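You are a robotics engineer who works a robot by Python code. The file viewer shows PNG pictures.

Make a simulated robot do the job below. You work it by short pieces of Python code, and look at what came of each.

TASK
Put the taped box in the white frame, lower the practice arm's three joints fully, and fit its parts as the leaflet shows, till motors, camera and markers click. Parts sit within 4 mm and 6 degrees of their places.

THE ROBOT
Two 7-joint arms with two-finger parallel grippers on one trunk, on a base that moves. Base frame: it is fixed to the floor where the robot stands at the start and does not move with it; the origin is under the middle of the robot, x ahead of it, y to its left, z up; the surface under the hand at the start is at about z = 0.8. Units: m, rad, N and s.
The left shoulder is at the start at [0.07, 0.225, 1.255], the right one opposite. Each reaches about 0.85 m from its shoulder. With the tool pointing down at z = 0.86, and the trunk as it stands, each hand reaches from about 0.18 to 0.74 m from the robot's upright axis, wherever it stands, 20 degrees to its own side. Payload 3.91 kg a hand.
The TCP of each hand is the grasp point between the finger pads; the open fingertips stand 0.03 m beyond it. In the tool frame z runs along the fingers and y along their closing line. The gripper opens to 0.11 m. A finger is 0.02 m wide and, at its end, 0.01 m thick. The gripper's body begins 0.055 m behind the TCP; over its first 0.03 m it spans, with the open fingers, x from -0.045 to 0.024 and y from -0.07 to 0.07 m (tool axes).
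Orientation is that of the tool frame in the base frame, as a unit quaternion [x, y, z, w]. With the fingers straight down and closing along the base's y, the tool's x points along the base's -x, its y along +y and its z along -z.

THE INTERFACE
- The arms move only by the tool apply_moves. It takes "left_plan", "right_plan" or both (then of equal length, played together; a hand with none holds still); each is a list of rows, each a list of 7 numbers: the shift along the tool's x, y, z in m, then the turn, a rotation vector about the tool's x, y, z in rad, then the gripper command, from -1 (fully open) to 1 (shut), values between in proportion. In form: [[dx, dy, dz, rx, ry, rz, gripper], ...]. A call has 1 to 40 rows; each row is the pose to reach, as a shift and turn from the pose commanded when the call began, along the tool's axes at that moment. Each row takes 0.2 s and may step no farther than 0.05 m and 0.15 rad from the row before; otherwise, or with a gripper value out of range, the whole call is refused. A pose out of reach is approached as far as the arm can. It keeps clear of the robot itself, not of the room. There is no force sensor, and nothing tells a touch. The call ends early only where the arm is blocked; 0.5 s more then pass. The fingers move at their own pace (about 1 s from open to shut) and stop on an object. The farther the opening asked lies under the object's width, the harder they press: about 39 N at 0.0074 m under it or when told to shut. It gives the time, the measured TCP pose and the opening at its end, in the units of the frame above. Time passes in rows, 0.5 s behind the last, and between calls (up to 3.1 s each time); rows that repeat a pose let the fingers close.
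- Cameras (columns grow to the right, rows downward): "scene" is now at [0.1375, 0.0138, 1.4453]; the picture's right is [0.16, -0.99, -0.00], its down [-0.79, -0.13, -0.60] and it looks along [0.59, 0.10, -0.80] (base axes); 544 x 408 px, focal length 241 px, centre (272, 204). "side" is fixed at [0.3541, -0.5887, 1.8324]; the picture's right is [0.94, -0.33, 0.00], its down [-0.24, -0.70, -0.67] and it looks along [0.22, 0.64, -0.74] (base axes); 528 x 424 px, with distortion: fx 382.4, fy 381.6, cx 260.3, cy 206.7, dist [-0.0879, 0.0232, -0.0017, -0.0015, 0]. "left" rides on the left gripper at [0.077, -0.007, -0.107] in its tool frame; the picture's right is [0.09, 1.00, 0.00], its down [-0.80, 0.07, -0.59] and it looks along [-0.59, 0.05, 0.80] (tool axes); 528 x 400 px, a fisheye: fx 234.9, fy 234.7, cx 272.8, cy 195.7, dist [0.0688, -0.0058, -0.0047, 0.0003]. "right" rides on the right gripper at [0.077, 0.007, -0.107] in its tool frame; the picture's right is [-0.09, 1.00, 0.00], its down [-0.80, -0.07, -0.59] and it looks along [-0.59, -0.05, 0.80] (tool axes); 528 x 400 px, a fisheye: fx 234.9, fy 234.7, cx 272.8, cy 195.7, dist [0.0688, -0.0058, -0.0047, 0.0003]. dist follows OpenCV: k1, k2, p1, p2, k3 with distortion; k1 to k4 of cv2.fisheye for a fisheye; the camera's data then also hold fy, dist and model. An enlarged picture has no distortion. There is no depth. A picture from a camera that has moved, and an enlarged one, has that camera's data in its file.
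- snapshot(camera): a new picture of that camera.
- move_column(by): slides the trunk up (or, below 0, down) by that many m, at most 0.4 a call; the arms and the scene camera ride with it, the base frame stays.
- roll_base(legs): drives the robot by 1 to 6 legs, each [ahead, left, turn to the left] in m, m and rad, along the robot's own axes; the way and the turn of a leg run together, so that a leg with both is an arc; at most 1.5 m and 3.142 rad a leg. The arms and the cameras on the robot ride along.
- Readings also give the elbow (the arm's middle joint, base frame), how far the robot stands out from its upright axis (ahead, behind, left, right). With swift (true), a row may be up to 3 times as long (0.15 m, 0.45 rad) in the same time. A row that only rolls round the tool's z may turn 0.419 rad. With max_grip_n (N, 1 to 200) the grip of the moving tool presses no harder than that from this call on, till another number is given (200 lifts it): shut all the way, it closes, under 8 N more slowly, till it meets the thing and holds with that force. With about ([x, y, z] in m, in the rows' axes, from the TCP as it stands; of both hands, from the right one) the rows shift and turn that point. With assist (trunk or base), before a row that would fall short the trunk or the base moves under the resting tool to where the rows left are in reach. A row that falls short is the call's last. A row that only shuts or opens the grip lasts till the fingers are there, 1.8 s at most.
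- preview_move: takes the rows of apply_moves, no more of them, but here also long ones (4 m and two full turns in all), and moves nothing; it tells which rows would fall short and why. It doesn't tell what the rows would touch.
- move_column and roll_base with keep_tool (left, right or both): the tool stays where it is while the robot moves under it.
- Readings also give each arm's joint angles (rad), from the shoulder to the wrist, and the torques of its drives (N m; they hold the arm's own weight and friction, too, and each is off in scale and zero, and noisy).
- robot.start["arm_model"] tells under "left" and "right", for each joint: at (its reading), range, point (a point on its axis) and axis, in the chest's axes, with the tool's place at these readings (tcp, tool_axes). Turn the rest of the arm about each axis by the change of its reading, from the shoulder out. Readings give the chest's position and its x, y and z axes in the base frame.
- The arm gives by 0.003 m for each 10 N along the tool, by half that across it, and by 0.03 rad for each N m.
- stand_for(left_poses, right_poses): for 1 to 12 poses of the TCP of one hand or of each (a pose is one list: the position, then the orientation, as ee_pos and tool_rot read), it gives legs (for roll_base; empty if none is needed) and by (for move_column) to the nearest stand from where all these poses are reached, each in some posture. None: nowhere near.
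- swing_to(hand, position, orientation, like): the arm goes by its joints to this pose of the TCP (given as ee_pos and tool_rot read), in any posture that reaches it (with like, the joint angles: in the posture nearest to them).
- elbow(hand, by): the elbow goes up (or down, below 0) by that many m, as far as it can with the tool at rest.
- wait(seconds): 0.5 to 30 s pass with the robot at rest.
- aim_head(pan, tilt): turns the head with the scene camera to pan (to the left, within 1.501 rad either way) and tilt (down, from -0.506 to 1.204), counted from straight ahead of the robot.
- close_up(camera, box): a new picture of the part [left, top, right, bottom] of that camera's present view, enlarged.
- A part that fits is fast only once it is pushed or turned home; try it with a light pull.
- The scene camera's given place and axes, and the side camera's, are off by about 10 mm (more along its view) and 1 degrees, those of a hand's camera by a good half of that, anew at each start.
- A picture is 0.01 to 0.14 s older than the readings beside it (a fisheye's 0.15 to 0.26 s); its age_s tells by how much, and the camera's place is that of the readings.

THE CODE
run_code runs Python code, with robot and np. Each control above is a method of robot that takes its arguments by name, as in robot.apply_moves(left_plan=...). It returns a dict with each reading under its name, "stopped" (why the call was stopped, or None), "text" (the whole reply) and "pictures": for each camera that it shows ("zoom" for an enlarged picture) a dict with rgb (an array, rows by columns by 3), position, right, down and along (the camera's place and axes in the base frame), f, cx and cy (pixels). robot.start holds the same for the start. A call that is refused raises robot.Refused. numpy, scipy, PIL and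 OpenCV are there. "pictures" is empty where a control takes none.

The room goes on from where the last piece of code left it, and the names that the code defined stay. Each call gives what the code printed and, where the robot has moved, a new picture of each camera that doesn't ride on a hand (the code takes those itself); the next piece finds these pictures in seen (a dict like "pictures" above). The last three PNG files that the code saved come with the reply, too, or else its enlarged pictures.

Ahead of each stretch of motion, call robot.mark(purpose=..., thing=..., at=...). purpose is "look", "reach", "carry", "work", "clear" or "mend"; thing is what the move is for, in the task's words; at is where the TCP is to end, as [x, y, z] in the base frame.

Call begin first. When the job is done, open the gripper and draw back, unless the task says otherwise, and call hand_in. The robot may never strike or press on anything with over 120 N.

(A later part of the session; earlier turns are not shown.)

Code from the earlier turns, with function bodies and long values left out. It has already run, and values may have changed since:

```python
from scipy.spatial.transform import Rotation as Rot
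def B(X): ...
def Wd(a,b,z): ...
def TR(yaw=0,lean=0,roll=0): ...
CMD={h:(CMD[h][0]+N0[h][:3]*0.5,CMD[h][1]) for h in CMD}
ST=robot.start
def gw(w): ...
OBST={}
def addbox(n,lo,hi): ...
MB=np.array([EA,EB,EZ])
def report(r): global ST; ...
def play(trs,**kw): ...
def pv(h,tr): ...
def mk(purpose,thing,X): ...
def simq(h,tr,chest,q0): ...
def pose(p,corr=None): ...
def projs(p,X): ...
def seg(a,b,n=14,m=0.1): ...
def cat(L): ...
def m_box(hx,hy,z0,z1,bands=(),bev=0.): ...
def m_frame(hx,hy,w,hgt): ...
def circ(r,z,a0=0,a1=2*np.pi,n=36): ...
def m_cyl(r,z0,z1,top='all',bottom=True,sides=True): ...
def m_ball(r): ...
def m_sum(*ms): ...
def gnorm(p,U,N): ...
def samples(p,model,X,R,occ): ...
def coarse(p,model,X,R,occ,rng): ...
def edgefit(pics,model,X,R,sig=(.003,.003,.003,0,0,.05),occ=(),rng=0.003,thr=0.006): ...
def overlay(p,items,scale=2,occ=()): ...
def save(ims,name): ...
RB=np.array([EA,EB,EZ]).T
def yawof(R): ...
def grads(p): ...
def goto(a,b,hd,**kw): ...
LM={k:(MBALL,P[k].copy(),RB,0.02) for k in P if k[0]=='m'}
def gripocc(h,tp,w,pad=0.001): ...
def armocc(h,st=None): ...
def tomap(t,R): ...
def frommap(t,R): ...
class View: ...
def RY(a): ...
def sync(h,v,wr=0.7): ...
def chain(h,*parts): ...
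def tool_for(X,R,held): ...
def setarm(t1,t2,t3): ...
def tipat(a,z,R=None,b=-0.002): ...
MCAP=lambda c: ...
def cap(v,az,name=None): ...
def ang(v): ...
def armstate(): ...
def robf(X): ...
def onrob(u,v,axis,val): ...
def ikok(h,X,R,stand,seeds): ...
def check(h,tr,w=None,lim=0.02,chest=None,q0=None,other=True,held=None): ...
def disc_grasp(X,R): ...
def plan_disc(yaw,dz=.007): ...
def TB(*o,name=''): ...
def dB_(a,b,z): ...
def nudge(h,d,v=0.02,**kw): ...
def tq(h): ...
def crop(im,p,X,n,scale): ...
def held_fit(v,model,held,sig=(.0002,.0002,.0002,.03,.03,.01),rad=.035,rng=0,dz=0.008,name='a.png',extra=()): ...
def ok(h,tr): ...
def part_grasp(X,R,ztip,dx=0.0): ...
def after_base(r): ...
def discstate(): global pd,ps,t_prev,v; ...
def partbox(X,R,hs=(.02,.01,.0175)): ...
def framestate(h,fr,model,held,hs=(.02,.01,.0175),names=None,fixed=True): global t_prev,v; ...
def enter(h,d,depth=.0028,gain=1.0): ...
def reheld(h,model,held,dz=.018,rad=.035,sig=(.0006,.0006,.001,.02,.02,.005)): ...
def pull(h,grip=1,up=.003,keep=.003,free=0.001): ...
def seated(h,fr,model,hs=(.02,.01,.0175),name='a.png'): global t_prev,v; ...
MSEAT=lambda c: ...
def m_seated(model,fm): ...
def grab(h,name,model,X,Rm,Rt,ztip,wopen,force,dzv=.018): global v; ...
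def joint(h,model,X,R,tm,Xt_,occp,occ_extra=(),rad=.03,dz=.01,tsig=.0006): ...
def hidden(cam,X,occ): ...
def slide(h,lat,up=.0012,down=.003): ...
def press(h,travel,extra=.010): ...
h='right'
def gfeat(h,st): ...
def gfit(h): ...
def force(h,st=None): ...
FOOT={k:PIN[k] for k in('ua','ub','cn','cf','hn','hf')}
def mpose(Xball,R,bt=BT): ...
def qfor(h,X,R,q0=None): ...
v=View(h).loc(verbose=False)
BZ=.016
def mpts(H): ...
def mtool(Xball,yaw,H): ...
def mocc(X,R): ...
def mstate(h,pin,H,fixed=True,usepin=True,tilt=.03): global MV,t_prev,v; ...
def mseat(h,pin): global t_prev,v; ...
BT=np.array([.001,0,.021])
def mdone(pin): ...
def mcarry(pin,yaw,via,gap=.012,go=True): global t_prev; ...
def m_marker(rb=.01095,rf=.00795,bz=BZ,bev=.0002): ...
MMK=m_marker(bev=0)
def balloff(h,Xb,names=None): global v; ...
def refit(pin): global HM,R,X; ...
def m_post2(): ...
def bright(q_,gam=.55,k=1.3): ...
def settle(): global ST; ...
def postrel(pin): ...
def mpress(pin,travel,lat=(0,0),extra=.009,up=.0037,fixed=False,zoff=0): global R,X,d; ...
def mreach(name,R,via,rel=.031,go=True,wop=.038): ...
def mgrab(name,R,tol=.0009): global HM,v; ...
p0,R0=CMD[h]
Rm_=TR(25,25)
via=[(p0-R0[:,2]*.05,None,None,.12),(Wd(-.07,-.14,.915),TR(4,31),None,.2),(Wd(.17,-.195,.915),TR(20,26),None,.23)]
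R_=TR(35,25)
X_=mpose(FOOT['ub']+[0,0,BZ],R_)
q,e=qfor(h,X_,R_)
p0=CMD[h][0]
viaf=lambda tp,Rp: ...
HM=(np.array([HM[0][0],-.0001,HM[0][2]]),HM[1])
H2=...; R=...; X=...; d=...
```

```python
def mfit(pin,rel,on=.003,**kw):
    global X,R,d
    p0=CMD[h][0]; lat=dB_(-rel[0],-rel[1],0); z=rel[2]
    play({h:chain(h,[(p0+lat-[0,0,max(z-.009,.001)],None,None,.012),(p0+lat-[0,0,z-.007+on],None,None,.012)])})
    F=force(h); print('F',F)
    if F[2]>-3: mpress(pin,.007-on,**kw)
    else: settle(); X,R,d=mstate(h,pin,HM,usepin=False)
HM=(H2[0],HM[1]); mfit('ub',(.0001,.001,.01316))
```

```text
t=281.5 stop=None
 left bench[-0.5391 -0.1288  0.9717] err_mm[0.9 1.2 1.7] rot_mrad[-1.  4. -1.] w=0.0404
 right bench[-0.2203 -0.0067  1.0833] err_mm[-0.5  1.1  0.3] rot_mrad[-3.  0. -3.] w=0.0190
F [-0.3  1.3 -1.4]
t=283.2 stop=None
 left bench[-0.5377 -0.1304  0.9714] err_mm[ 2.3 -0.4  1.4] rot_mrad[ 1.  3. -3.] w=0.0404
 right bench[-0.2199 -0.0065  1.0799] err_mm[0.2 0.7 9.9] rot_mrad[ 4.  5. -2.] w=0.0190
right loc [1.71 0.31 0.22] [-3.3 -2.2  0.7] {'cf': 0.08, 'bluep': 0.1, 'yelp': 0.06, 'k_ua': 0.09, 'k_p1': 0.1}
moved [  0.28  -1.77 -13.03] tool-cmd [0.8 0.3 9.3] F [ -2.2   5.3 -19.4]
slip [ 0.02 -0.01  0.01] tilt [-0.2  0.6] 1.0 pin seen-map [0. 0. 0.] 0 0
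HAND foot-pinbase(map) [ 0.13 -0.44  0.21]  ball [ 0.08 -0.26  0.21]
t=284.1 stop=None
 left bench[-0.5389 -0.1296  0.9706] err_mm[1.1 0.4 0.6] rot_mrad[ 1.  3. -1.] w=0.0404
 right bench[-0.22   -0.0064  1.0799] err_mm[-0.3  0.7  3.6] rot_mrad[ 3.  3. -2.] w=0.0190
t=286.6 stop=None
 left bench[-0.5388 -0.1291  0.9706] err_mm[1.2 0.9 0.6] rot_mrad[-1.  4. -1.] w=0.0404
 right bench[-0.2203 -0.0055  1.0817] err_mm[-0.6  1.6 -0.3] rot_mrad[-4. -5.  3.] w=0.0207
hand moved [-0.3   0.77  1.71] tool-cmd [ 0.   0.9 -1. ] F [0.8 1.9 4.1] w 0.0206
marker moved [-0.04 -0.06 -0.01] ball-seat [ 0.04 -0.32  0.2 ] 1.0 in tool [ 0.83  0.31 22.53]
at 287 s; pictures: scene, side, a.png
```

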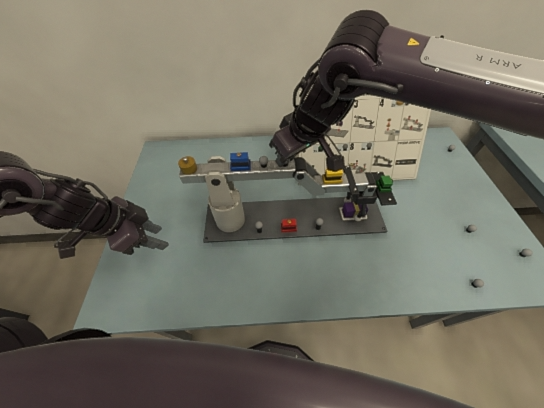

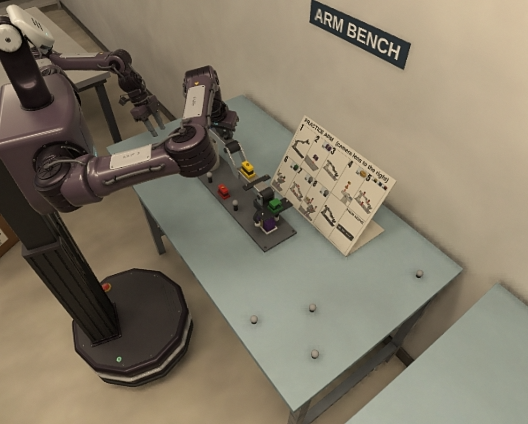

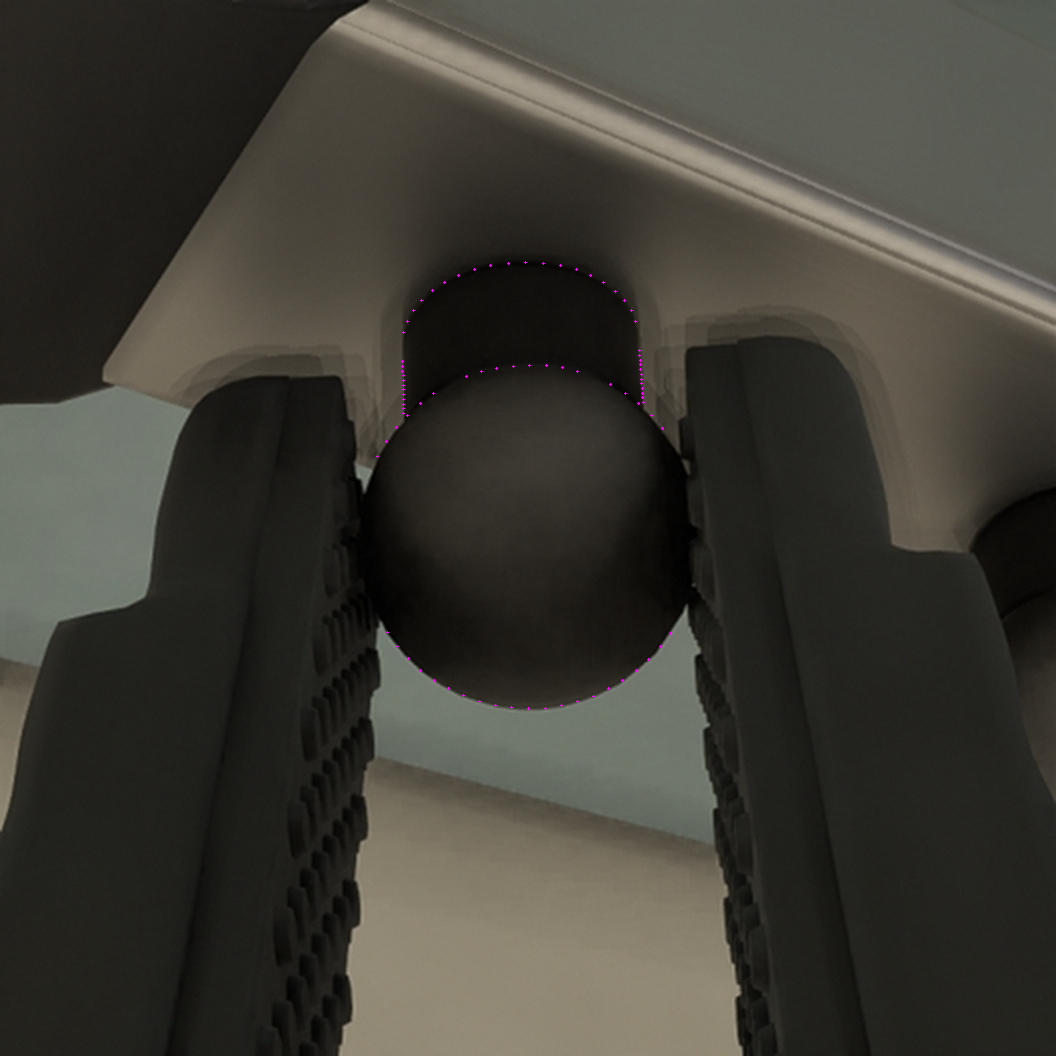

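```python
mdone('ub')
for k,opts in dict(cf=[(35,25),(55,25)],cn=[(35,25),(15,25)],hf=[(35,25),(50,25),(70,25)],hn=[(0,25),(25,25)]).items():
    for yw,ln in opts:
        R=TR(yw,ln); X=mpose(FOOT[k]+[0,0,BZ],R); q,e=qfor('right',X,R); print(k,yw,ln,end=' ')
        check('right',[(X+[0,0,.012],R,gw(.031)),(X,R,gw(.031))],q0=q,lim=.012)
for k,opts in dict(m5=[(20,25)],m6=[(0,25),(20,25)],m7=[(-40,25),(-10,25),(15,25)]).items():
    for yw,ln in opts:
        R=TR(yw,ln); X=mpose(LM[k][1],R); q,e=qfor('right',X,R); print(k,yw,ln,q.round(2),round(e,4),ok(h,[(X+[0,0,.05],R,0),(X,R,0)])[:150])
print(ST['stands out'],ST['robot x, y, heading'],ST['trunk travel left (down, up)'],B(np.array(ST['chest position'])),B(np.r_[ST['robot x, y, heading'][:2],0]))
```

```text
cf 35 25 right 2 rows; ik err 0.0002 q [ 1.7   0.63 -1.78  1.45 -1.01  0.11  1.61] {'fing-fore': (0.0023, 1), 'fing-bar': (-0.0003, 1), 'fing-yelp': (0.0105, 1), 'fing-yframe': (0.0101, 1)}
cf 55 25 right 2 rows; ik err 0.0001 q [ 1.72  0.58 -1.83  1.32 -1.01  0.34  1.23] {'fing-fore': (-0.0021, 1), 'fing-bar': (-0.0023, 1), 'fing-yelp': (0.0109, 1), 'fing-yframe': (0.0105, 1)}
cn 35 25 right 2 rows; ik err 0.0002 q [ 1.7   0.85 -1.75  1.82 -1.04  0.    1.72] {'fing-bar': (-0.0055, 1), 'fing-fore': (0.0032, 1)}
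cn 15 25 right 2 rows; ik err 0.0002 q [ 1.7   0.81 -1.73  1.88 -1.11 -0.17  2.13] {'fing-bar': (-0.0015, 1), 'fing-fore': (0.0065, 1)}
hf 35 25 right 2 rows; ik err 0.0001 q [ 1.64  0.72 -1.85  1.27 -0.94  0.22  1.37] {'fing-fore': (0.0101, 1), 'fing-camplate': (-0.0048, 1), 'fing-grnp': (0.0047, 1), 'fing-hand': (0.0012, 1)}
hf 50 25 right 2 rows; ik err 0.0001 q [ 1.66  0.65 -1.91  1.14 -0.95  0.41  1.09] {'fing-fore': (0.0102, 0), 'fing-camplate': (-0.0048, 1), 'fing-grnp': (-0.0011, 1), 'fing-hand': (0.0038, 1)}
hf 70 25 right 2 rows; ik err 0.0001 q [ 1.69  0.5  -2.05  0.91 -1.    0.7   0.7 ] {'fing-camplate': (-0.0048, 1), 'fing-grnp': (-0.0017, 1), 'fing-hand': (0.0076, 1)}
hn 0 25 right 2 rows; ik err 0.0 q [ 1.64  0.99 -1.79  1.84 -1.04 -0.25  2.15] {'fing-camplate': (-0.0048, 1), 'fing-hand': (0.0039, 1)}
hn 25 25 right 2 rows; ik err 0.0002 q [ 1.65  1.04 -1.81  1.77 -0.96 -0.02  1.63] {'fing-camplate': (-0.0048, 1), 'fing-grnp': (0.0089, 0), 'fing-hand': (0.0076, 1)}
m5 20 25 [ 1.4   1.57 -2.03  1.61 -0.56  0.2   1.06] 0.0 every row is in reach
m6 0 25 [ 1.35  1.06 -1.94  1.   -0.59  0.27  1.46] 0.0001 every row is in reach
m6 20 25 [ 1.34  0.97 -1.98  0.79 -0.62  0.54  1.11] 0.0002 every row is in reach
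m7 -40 25 [ 1.32  1.19 -1.95  0.97 -0.59  0.08  1.99] 0.0001 every row is in reach
m7 -10 25 [ 1.28  1.15 -1.97  0.79 -0.52  0.44  1.48] 0.0 every row is in reach
m7 15 25 [ 1.19  0.94 -2.06  0.35 -0.51  0.9   1.08] 0.0 every row is in reach
[0.577, 0.265, 0.591, 0.365] [0.043, 0.3298, 0.066] [-0.751, 0.189] [-0.2946 -0.5345  1.2561] [-0.2965 -0.5337  0.    ]
at 287 s; pictures: scene, side
```

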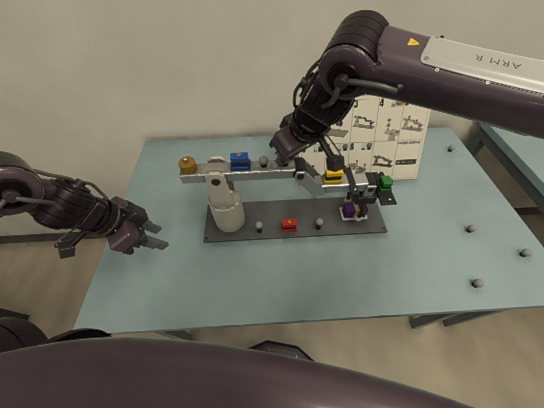

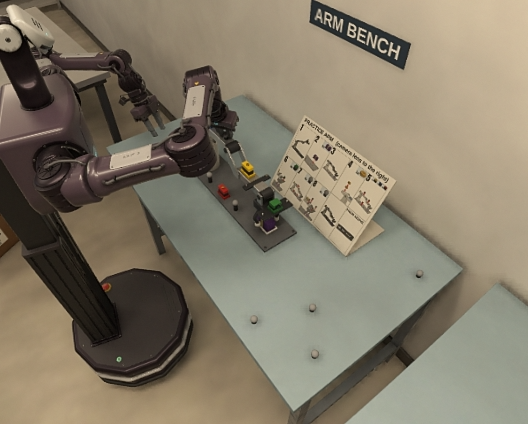

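```python
print(np.degrees(Rot.from_matrix(OBST['fore'][2]).as_rotvec()),np.degrees(Rot.from_matrix(OBST['bar'][2]).as_rotvec()),np.degrees(Rot.from_matrix(OBST['hand'][2]).as_rotvec()))
addbox('fore',[-.135,-.018,.949],[0,.018,.9795]); addbox('bar',[-.059,-.051,.972],[-.041,.051,.9797]); addbox('barrel',[-.018,-.03,.935],[.018,.03,.984]); addbox('camplate',[.028,-.059,.932],[.072,.059,.9397]); addbox('gframe',[.034,-.019,.939],[.066,.019,.949])
for k in('cn','cf','hn','hf'): b=B(FOOT[k]); addbox('pin'+k,b+[-.0025,-.0025,0],b+[.0025,.0025,.007])
for k,opts in dict(cf=[(20,25),(35,25)],cn=[(35,25),(15,25)],hf=[(25,25),(35,25),(-30,25)],hn=[(0,25),(25,25)]).items():
    for yw,ln in opts:
        R=TR(yw,ln); X=mpose(FOOT[k]+[0,0,BZ+.0006],R); q,e=qfor('right',X,R); print(k,yw,ln,end=' ')
        check('right',[(X+[0,0,.012],R,gw(.031)),(X,R,gw(.031))],q0=q,lim=.009)
vs=View('side'); q_=vs.at(Wd(0,0,.965),.085)
def boxm(o): 
    return m_box(o[1][0],o[1][1],-o[1][2],o[1][2])
save(overlay(bright(q_,.7,1.1),[(boxm(OBST[k]),Wd(*OBST[k][0]),RB@OBST[k][2]) for k in('bar','barrel','camplate','hand')],2),'a.png')
```

```text
[0.     1.3214 0.    ] [0. 0. 0.] [ 0. 90.  0.]
cf 20 25 right 2 rows; ik err 0.0002 q [ 1.69  0.62 -1.76  1.51 -1.05 -0.04  1.9 ] {'fing-yelp': (0.007, 1), 'fing-bar': (0.0055, 1)}
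cf 35 25 right 2 rows; ik err 0.0002 q [ 1.7   0.63 -1.78  1.45 -1.01  0.11  1.61] {'fing-fore': (0.0056, 1), 'fing-bar': (0.0036, 1)}
cn 35 25 right 2 rows; ik err 0.0002 q [ 1.7   0.85 -1.75  1.82 -1.04  0.01  1.72] {'fing-fore': (0.0084, 1), 'fing-bar': (0.004, 1), 'fing-barrel': (0.0081, 1)}
cn 15 25 right 2 rows; ik err 0.0002 q [ 1.7   0.81 -1.73  1.88 -1.11 -0.17  2.13] {'fing-bar': (0.0064, 1), 'fing-barrel': (0.0073, 1)}
hf 25 25 right 2 rows; ik err 0.0002 q [ 1.64  0.73 -1.83  1.34 -0.94  0.11  1.56] {'fing-barrel': (0.0051, 0), 'fing-hand': (0.0018, 1), 'fing-camplate': (0.0037, 1), 'fing-grnp': (0.0079, 1)}
hf 35 25 right 2 rows; ik err 0.0001 q [ 1.65  0.72 -1.85  1.27 -0.94  0.22  1.37] {'fing-barrel': (0.0052, 1), 'fing-hand': (0.0018, 1), 'fing-camplate': (0.0037, 1), 'fing-grnp': (0.0051, 1), 'fing-gframe': (0.0083, 1)}
hf -30 25 right 2 rows; ik err 0.0002 q [ 1.62  0.56 -1.78  1.34 -1.19 -0.3   2.63] {'fing-grnp': (0.0043, 1), 'fing-hand': (0.0085, 1), 'fing-camplate': (0.0037, 1), 'fing-barrel': (0.0085, 1)}
hn 0 25 right 2 rows; ik err 0.0 q [ 1.64  0.99 -1.79  1.84 -1.04 -0.25  2.15] {'fing-barrel': (0.0061, 1), 'fing-hand': (0.0045, 1), 'fing-camplate': (0.0037, 1)}
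hn 25 25 right 2 rows; ik err 0.0002 q [ 1.65  1.04 -1.81  1.77 -0.96 -0.02  1.63] {'fing-grnp': (0.0089, 0), 'fing-hand': (0.0081, 1), 'fing-camplate': (0.0037, 1), 'fing-gframe': (0.0057, 1)}
at 287 s; pictures: a.png
```

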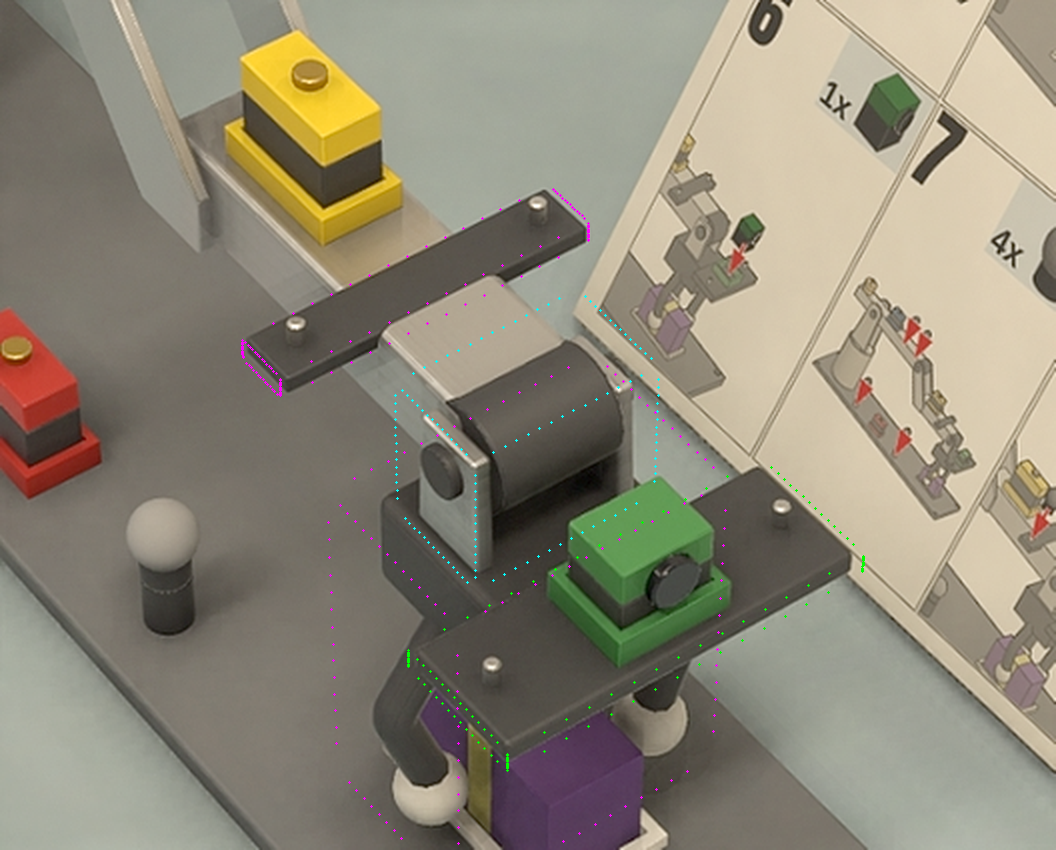

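```python
addbox('hand',[-.03,-.045,.826],[.03,.045,.9397])
p0,R0=CMD[h]; Rm_=TR(22,25)
via=[(p0-R0[:,2]*.048,None,None,.12),(Wd(-.08,-.13,1.10),None,None,.23),(Wd(.20,-.235,.96),Rm_,None,.23)]
if mreach('m5',Rm_,via): R2=mgrab('m5',Rm_)
p0=CMD[h][0]
viaf=lambda tp,Rp:[(p0+[0,0,.045],None,None,.15),(Wd(.13,-.16,1.0),None,None,.23),(tp+dB_(.06,-.07,.04),Rp,None,.23),(tp+dB_(.008,-.01,.024),None,None,.16)]
mcarry('cf',30,viaf,gap=.0135,go=False)
```

```text
right 21 rows; ik err 0.0002 q [ 1.47  1.61 -2.01  1.64 -0.66  0.21  1.01] {'fing-upper': (0.0051, 0), 'fing-kink': (0.0119, 0), 'fing-pin-0.275': (0.0199, 0), 'fing-pin-0.225': (0.0112, 0), 'fing-k_ua': (0.011, 0), 'fing-k_ub': (0.0014, 0), 'fing-m5': (0.0061, 20)}
every row is in reach
t=287.9 stop=None
 left bench[-0.5397 -0.1285  0.9706] err_mm[0.3 1.5 0.6] rot_mrad[-1.  4. -1.] w=0.0404
 right bench[-0.2196 -0.0057  1.0837] err_mm[0.1 1.4 1.7] rot_mrad[-4. -5.  3.] w=0.0307
t=293.3 stop=None
 left bench[-0.5372 -0.1297  0.9711] err_mm[2.8 0.3 1.1] rot_mrad[ 1.  3. -3.] w=0.0404
 right bench[ 0.2727 -0.2446  0.8578] err_mm[0.4 1.8 0.6] rot_mrad[ 2. -2.  1.] w=0.0376
ball in tool [10.97  0.7  40.95] vs map [-0.36  0.02  0.08] 0.94 tip z 0.8264
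sync right [0.04 0.83 0.37] [ 0.5 -0.6  0.7]
t=295.7 stop=None
 left bench[-0.5373 -0.1297  0.9712] err_mm[2.7 0.3 1.2] rot_mrad[0. 5. 1.] w=0.0404
 right bench[ 0.2717 -0.2462  0.8364] err_mm[-0.2  0.2  0.8] rot_mrad[0. 1. 4.] w=0.0195
moved [-0.04 -0.13 -0.06] tilt [0.7 1.2] 0.94 0.96 in tool [ 1.51  0.13 22.07] [ 1.36 -0.02 22.35]
sync right [ 0.11 -0.06  0.82] [-0.3  1.1  2.1]
right 19 rows; ik err 0.0001 q [ 1.64  0.62 -1.63  1.44 -1.12  0.02  1.66] {'fing-table': (0.0106, 0), 'held-table': (0.0054, 0), 'fing-yelp': (0.0154, 18), 'held-pincf': (0.0079, 18), 'fing-pincf': (0.0138, 18), 'held-bar': (0.0121, 18), 'fing-bar': (0.0174, 18), 'fing-yframe': (0.0183, 18), 'fing-fore': (0.0197, 18), 'held-fore': (0.0196, 18)}
every row is in reach
at 296 s; pictures: scene, side, a.png
```

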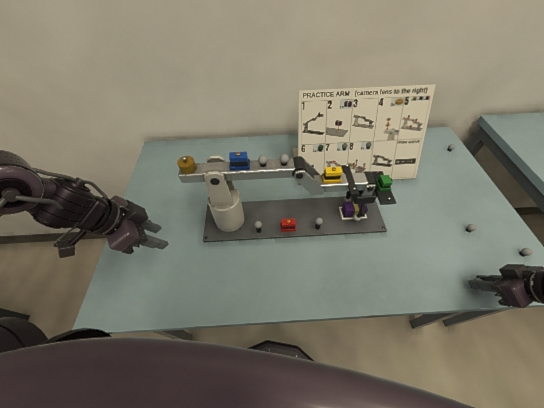

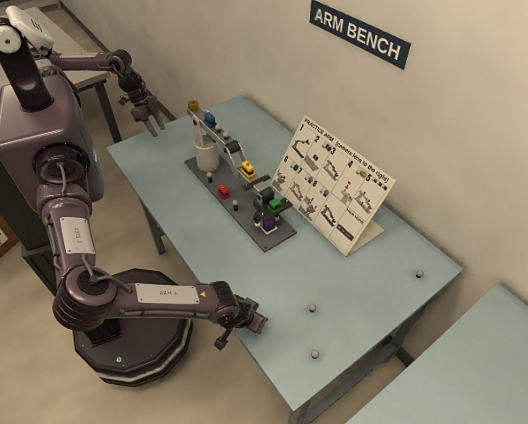

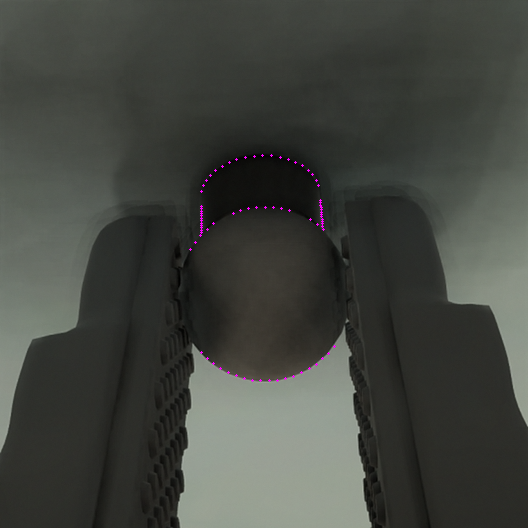

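```python
if mcarry('cf',30,viaf,gap=.0135): settle(); X,R,d=mstate(h,'cf',HM); H2=refit('cf')
```

```text
right 19 rows; ik err 0.0001 q [ 1.64  0.62 -1.63  1.44 -1.12  0.02  1.66] {'fing-table': (0.0106, 0), 'held-table': (0.0054, 0), 'fing-yelp': (0.0154, 18), 'held-pincf': (0.0079, 18), 'fing-pincf': (0.0138, 18), 'held-bar': (0.0121, 18), 'fing-bar': (0.0174, 18), 'fing-yframe': (0.0183, 18), 'fing-fore': (0.0197, 18), 'held-fore': (0.0196, 18)}
every row is in reach
t=300.6 stop=None
 left bench[-0.5376 -0.1294  0.971 ] err_mm[2.4 0.6 1. ] rot_mrad[-1.  4. -1.] w=0.0404
 right bench[-0.0464  0.0347  1.0268] err_mm[-0.3  0.4 -1.7] rot_mrad[ 1. -6. -6.] w=0.0194
right loc [1.28 0.21 0.5 ] [-3.5 -0.5  0.2] {'cn': 0.1, 'hf': 0.11, 'redp': 0.15, 'bluep': 0.09, 'yelp': 0.09, 'k_ua': 0.1, 'k_p1': 0.32, 'k_ub': 0.05}
moved [ 0.42  0.03 -1.83] tool-cmd [ 0.4  0.  -1.8] F [ 0.1 -0.5  0.3]
slip [ 0.14  0.06 -0.1 ] tilt [-0.2  0.4] 0.94 pin seen-map [-0.48  0.51  0.03] 1.0 29
HAND foot-pinbase(map) [ 0.75 -0.07 11.52]  ball [ 0.7   0.05 11.52]
refit in tool [ 1.53 -0.05 22.26] ball-seat [ 0.68  0.13 11.45] [0.  0.3] 0.95
at 301 s; pictures: scene, side, a.png, b.png
```

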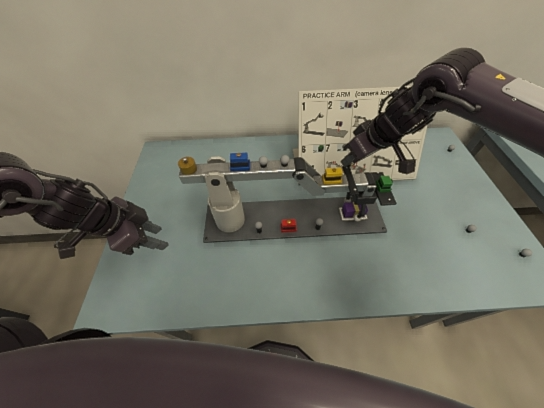

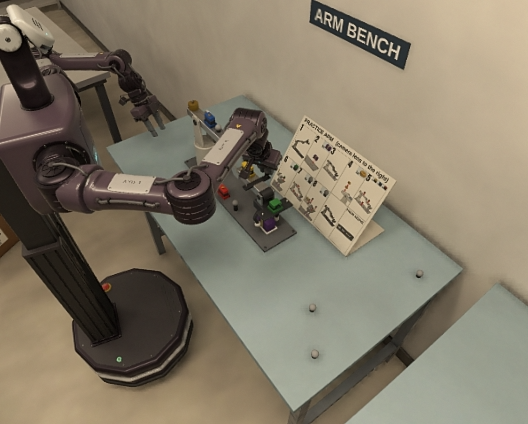

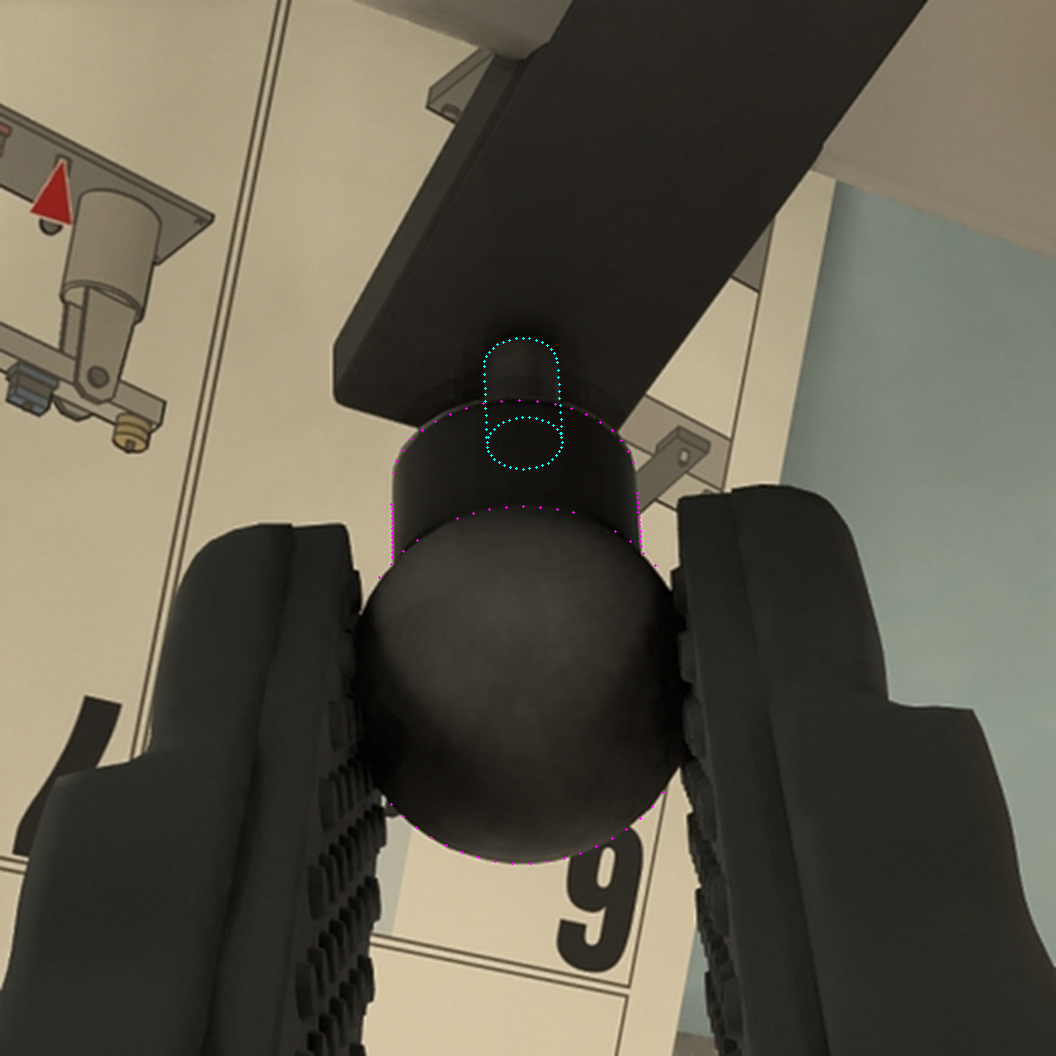

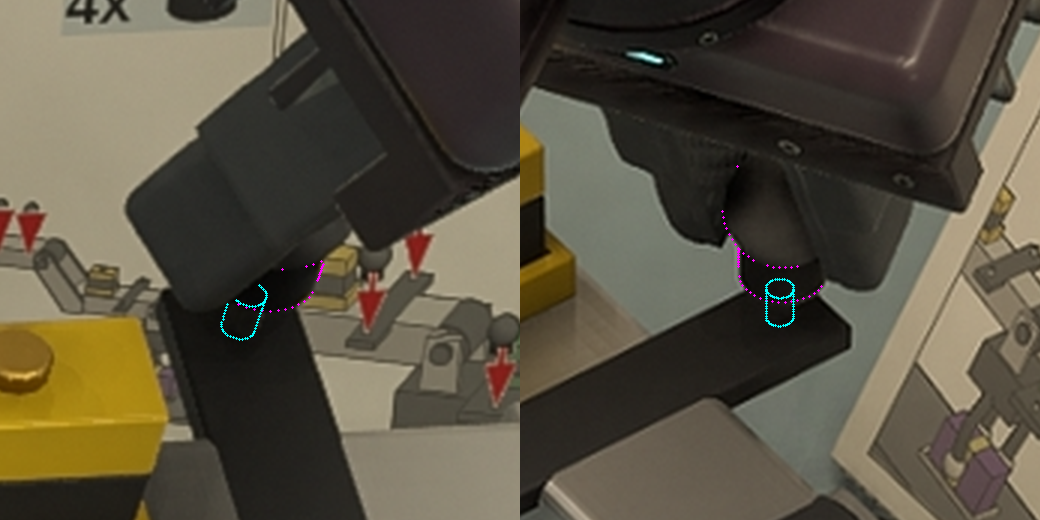

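```python
HM=(H2[0],HM[1]); FOOT['cf']=Wd(-.0503,.0409,.9790); FOOT['cn']=Wd(-.0503,-.0392,.9790)
mfit('cf',(.00075,.0002,.0108))
```

```text
t=302.3 stop=None
 left bench[-0.5396 -0.1291  0.971 ] err_mm[0.4 0.9 1. ] rot_mrad[2. 4. 2.] w=0.0404
 right bench[-0.0457  0.0332  1.0242] err_mm[ 1.2 -0.9  2.5] rot_mrad[ 3. -4. -5.] w=0.0194
F [-0.8  2.3 -7.4]
right loc [ 0.12  0.75 -0.26] [-2.7 -0.4  0.6] {'cn': 0.1, 'hf': 0.12, 'redp': 0.16, 'bluep': 0.06, 'yelp': 0.1, 'k_ua': 0.1, 'k_p1': 0.3, 'k_ub': 0.06}
moved [-0.79  0.62 -2.92] tool-cmd [0.4 0.8 2. ] F [-0.5  1.9 -7.5]
slip [-0.02 -0.    0.05] tilt [-0.1  0.3] 0.92 pin seen-map [0. 0. 0.] 0 0
HAND foot-pinbase(map) [-0.13  0.72  8.6 ]  ball [-0.16  0.81  8.6 ]
at 303 s; pictures: scene, side, a.png, b.png
```

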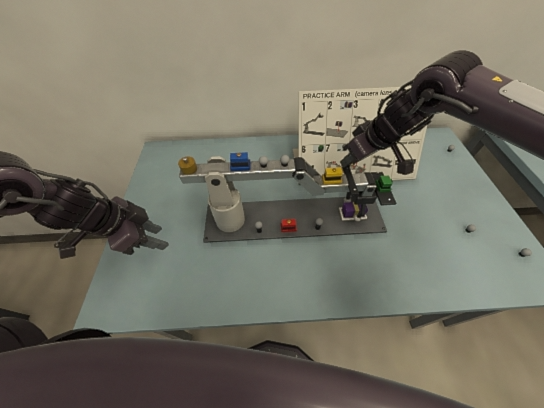

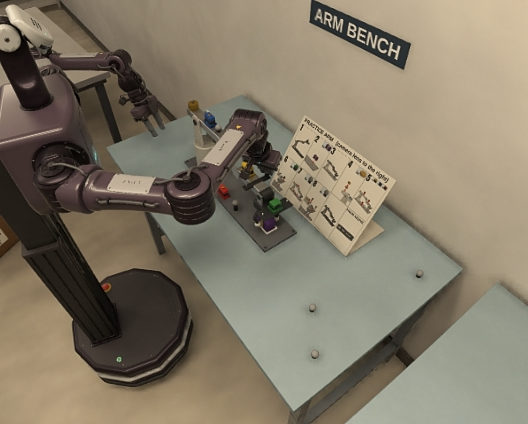

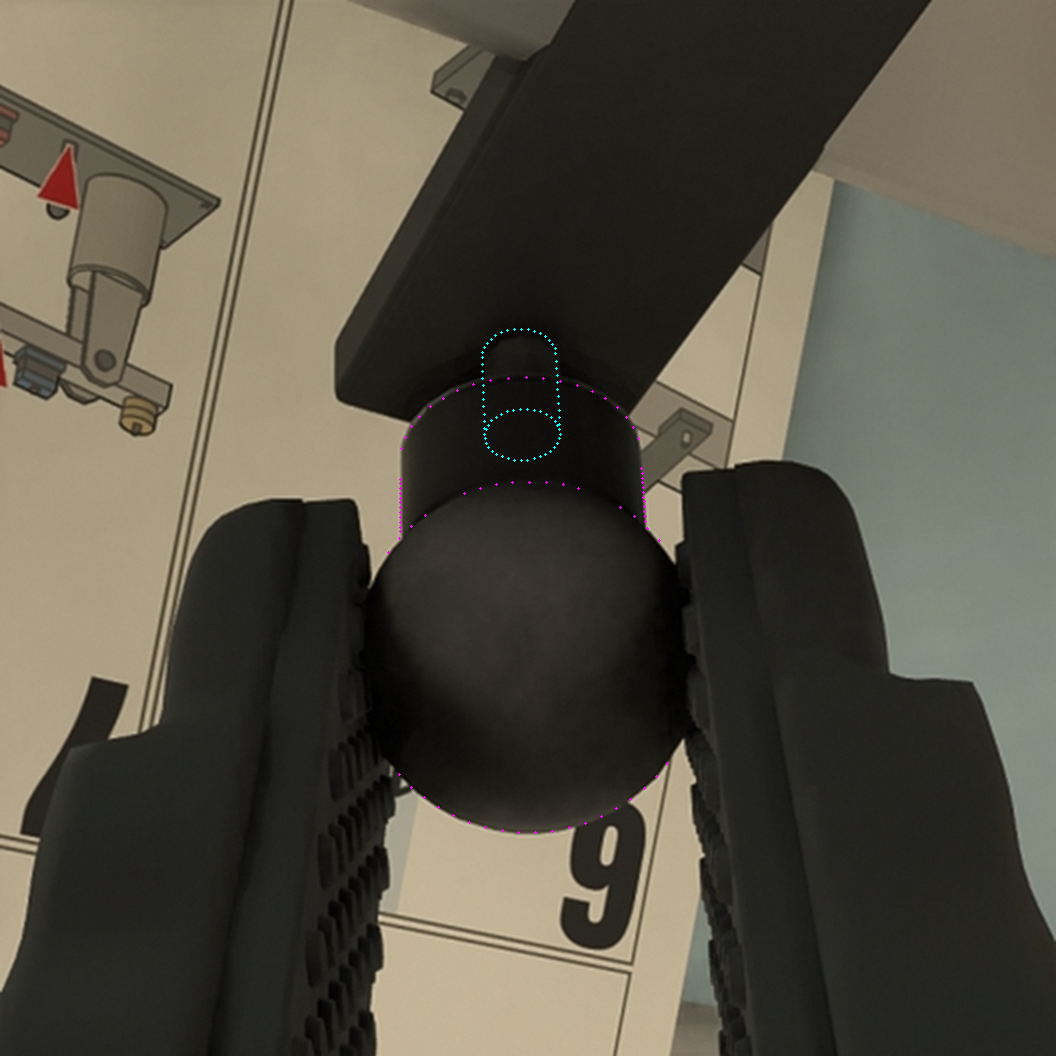

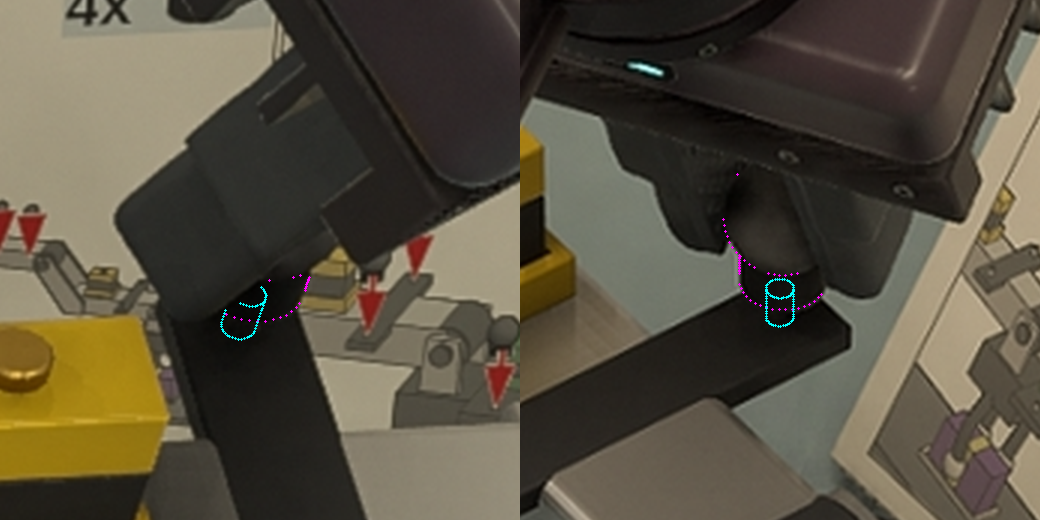

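```python
p0=CMD[h][0]; lat=dB_(.0004,-.0012,0)
play({h:chain(h,[(p0+lat*.3+[0,0,.003],None,None,.01),(p0+lat+[0,0,.0026],None,None,.004),(p0+lat-[0,0,.0002],None,None,.008)])}); settle()
X,R,d=mstate(h,'cf',HM,usepin=False)
```

```text
t=304.5 stop=None
 left bench[-0.5394 -0.1303  0.971 ] err_mm[ 0.6 -0.3  1. ] rot_mrad[-1.  4. -1.] w=0.0404
 right bench[-0.0473  0.0334  1.0197] err_mm[-0.8  0.5 -1.8] rot_mrad[-1. -5. -3.] w=0.0194
right loc [1.35 0.4  0.11] [-2.4  0.2 -0. ] {'cn': 0.05, 'hf': 0.17, 'redp': 0.16, 'bluep': 0.09, 'yelp': 0.07, 'grnp': 0.16, 'k_ua': 0.21, 'k_p1': 0.31, 'k_p2': 0.06}
moved [ 0.49 -1.7  -4.39] tool-cmd [ 0.5  0.4 -2.1] F [-0.3  0.3 -0.3]
slip [-0.03 -0.08  0.07] tilt [-1.1  2.1] 0.97 pin seen-map [0. 0. 0.] 0 0
HAND foot-pinbase(map) [ 0.67 -1.61  4.21]  ball [ 0.35 -1.03  4.2 ]
at 305 s; pictures: scene, side, a.png, b.png
```

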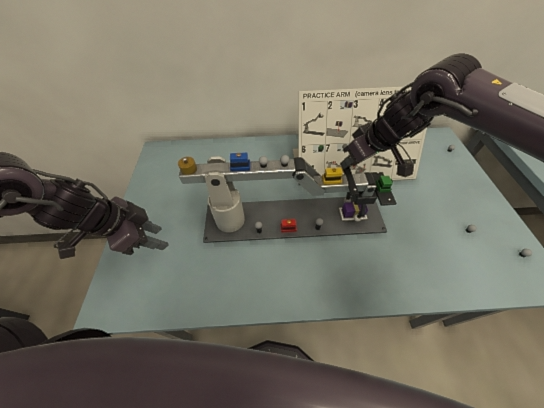

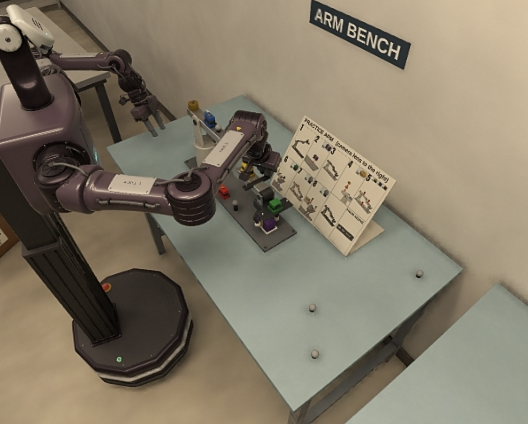

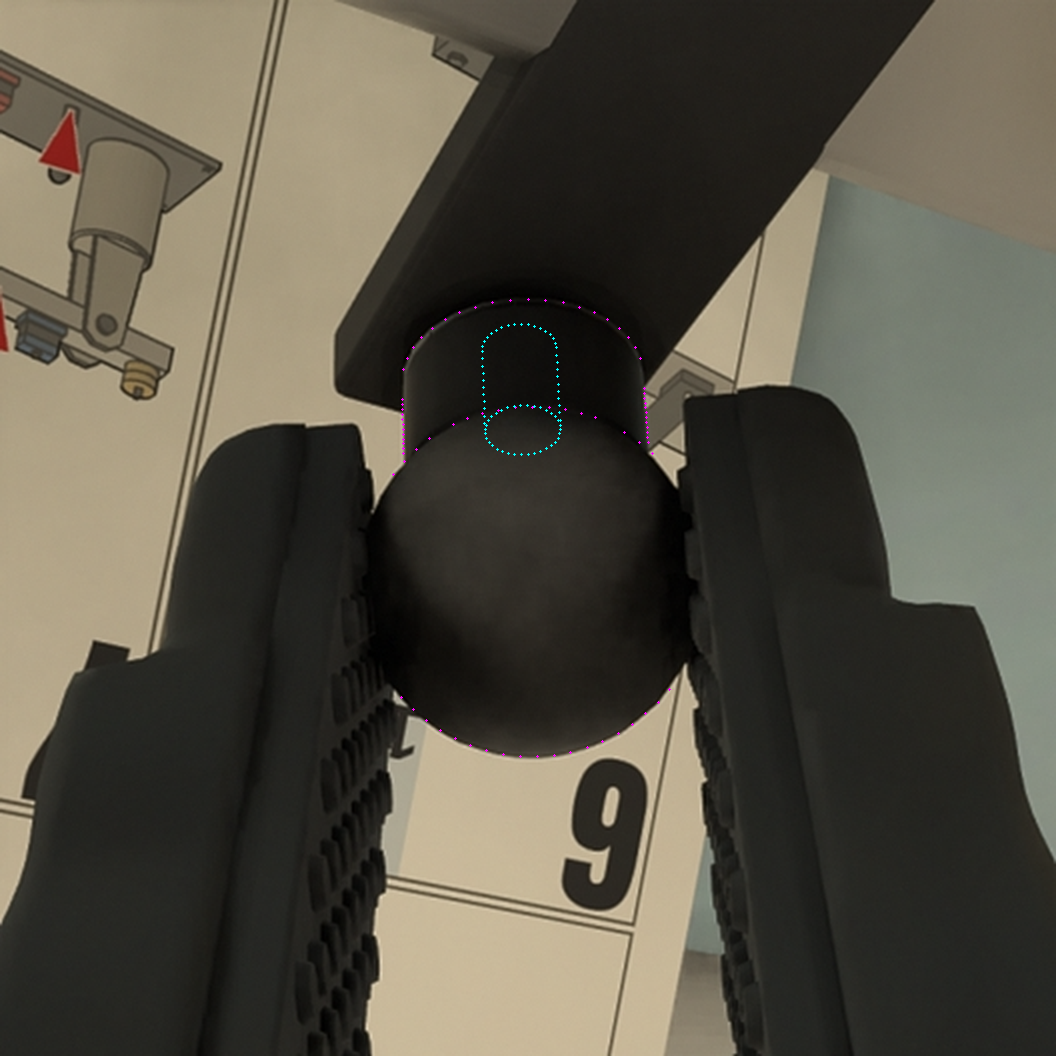

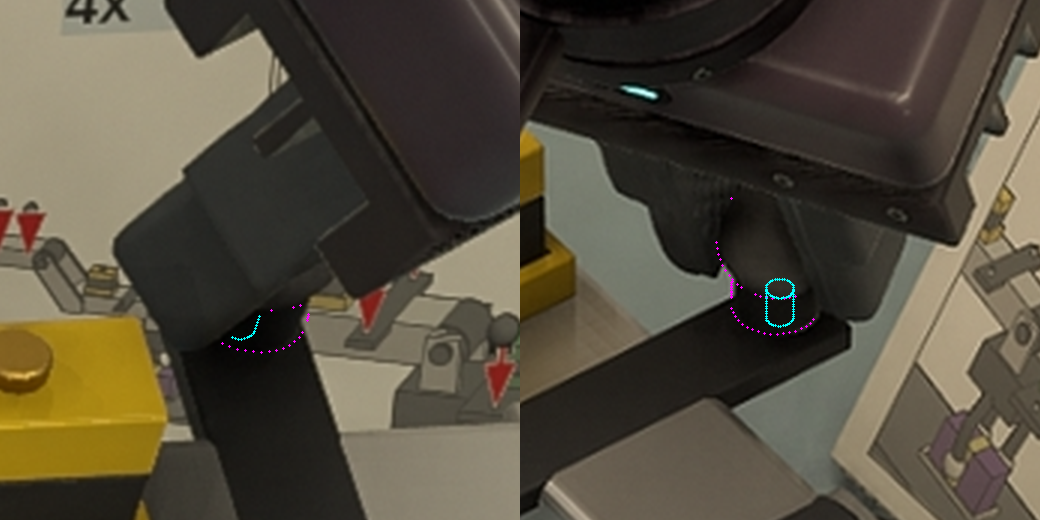

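```python
FOOT['cf']=Wd(-.0502,.0406,.9798)
mpress('cf',.0028,lat=(-.0002,.0003),fixed=True)
```

```text
t=306.5 stop=None
 left bench[-0.5378 -0.1297  0.97  ] err_mm[ 2.2  0.3 -0. ] rot_mrad[ 3.  1. -1.] w=0.0404
 right bench[-0.0463  0.0335  1.0168] err_mm[ 0.8 -0.3  7.1] rot_mrad[ 8. -6. -4.] w=0.0194
right loc [0.18 0.38 0.02] [-4.6 -0.3 -0.4] {'cn': 0.03, 'hf': 0.15, 'redp': 0.16, 'bluep': 0.02, 'yelp': 0.04, 'grnp': 0.18, 'k_ua': 0.27, 'k_p1': 0.39, 'k_p2': 0.03}
moved [-0.17  0.15 -3.3 ] tool-cmd [ 0.8 -0.3  6.4] F [ -2.3   2.4 -13.4]
slip [-0.05 -0.    0.09] tilt [-0.  -0.4] 0.92 pin seen-map [0. 0. 0.] 0 0
HAND foot-pinbase(map) [ 0.16 -0.57  0.97]  ball [ 0.16 -0.68  0.97]
NOT HOME? -0.0004984523681995506
at 307 s; pictures: scene, side, a.png, b.png
```

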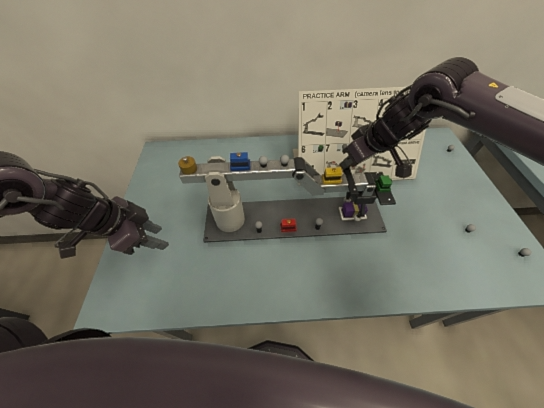

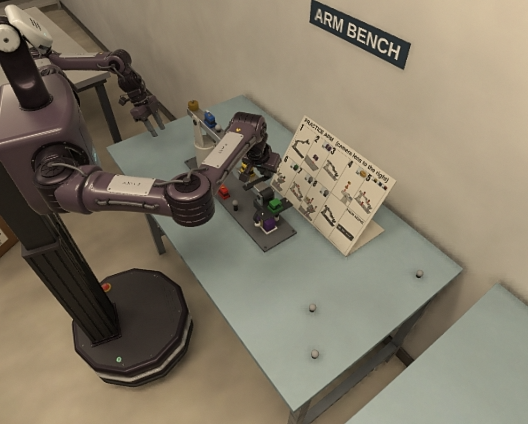

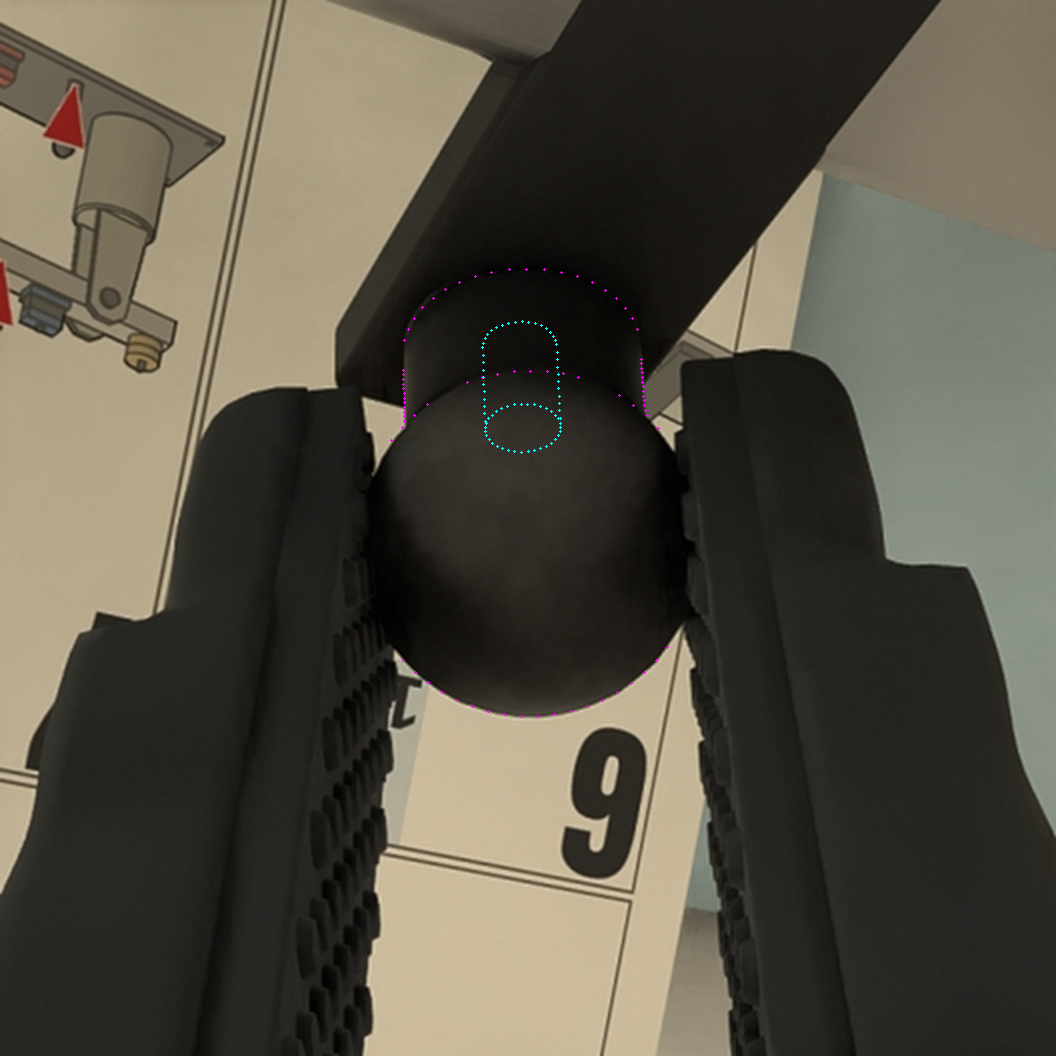

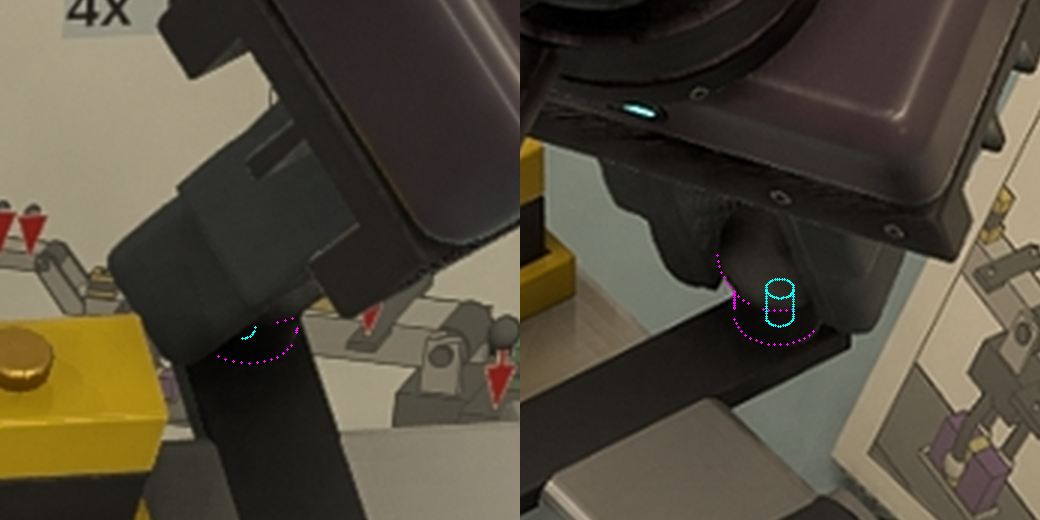

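```python
nudge(h,(-.0002,.0004,-.003),.014); print(force(h))
X,R,d=mstate(h,'cf',HM,usepin=False,fixed=False)
pull(h,grip=1,up=.0025,keep=.002,free=-.0018); settle(); X,R=mseat(h,'cf')
```

```text
t=307.4 stop=None
 left bench[-0.5379 -0.1301  0.9702] err_mm[ 2.1 -0.1  0.2] rot_mrad[ 3.  1. -1.] w=0.0404
 right bench[-0.0463  0.0334  1.0168] err_mm[ 0.9 -0.8 10.1] rot_mrad[10. -5. -4.] w=0.0194
[ -3.3   5.4 -20.5]
right loc [ 0.73  0.01 -0.03] [-2.6 -1.7 -0.4] {'cn': 0.05, 'hf': 0.14, 'redp': 0.16, 'bluep': 0.06, 'yelp': 0.09, 'grnp': 0.2, 'k_ua': 0.18, 'k_p1': 0.32, 'k_p2': 0.03}
moved [-0.04 -0.12 -0.  ] tool-cmd [ 1.  -0.9  9.4] F [ -3.3   5.4 -20.5]
slip [-0.04  0.01  0.08] tilt [-0.1 -0.2] 0.95 pin seen-map [0. 0. 0.] 0 0
HAND foot-pinbase(map) [ 0.13 -0.68  0.98]  ball [ 0.11 -0.73  0.98]
t=308.5 stop=None
 left bench[-0.5398 -0.1295  0.971 ] err_mm[0.2 0.5 1. ] rot_mrad[-1.  4. -1.] w=0.0404
 right bench[-0.0462  0.0336  1.0169] err_mm[ 0.4 -0.   1.1] rot_mrad[ 3. -4. -3.] w=0.0194
t=311.0 stop=None
 left bench[-0.5396 -0.1292  0.9709] err_mm[0.4 0.8 0.9] rot_mrad[-1.  4. -1.] w=0.0404
 right bench[-0.0464  0.0331  1.0205] err_mm[ 0.3 -0.5  0.2] rot_mrad[-3.  2.  1.] w=0.0207
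hand moved [0.22 0.05 3.86] tool-cmd [ 0.6 -0.3 -0.4] F [ 0.5 -1.1 -0.4] w 0.0207
marker moved [ 0.04 -0.04  2.17] ball-seat [ 0.15 -0.77  3.16] 0.88 in tool [ 2.01 -0.08 23.74]
at 312 s; pictures: scene, side, a.png
```

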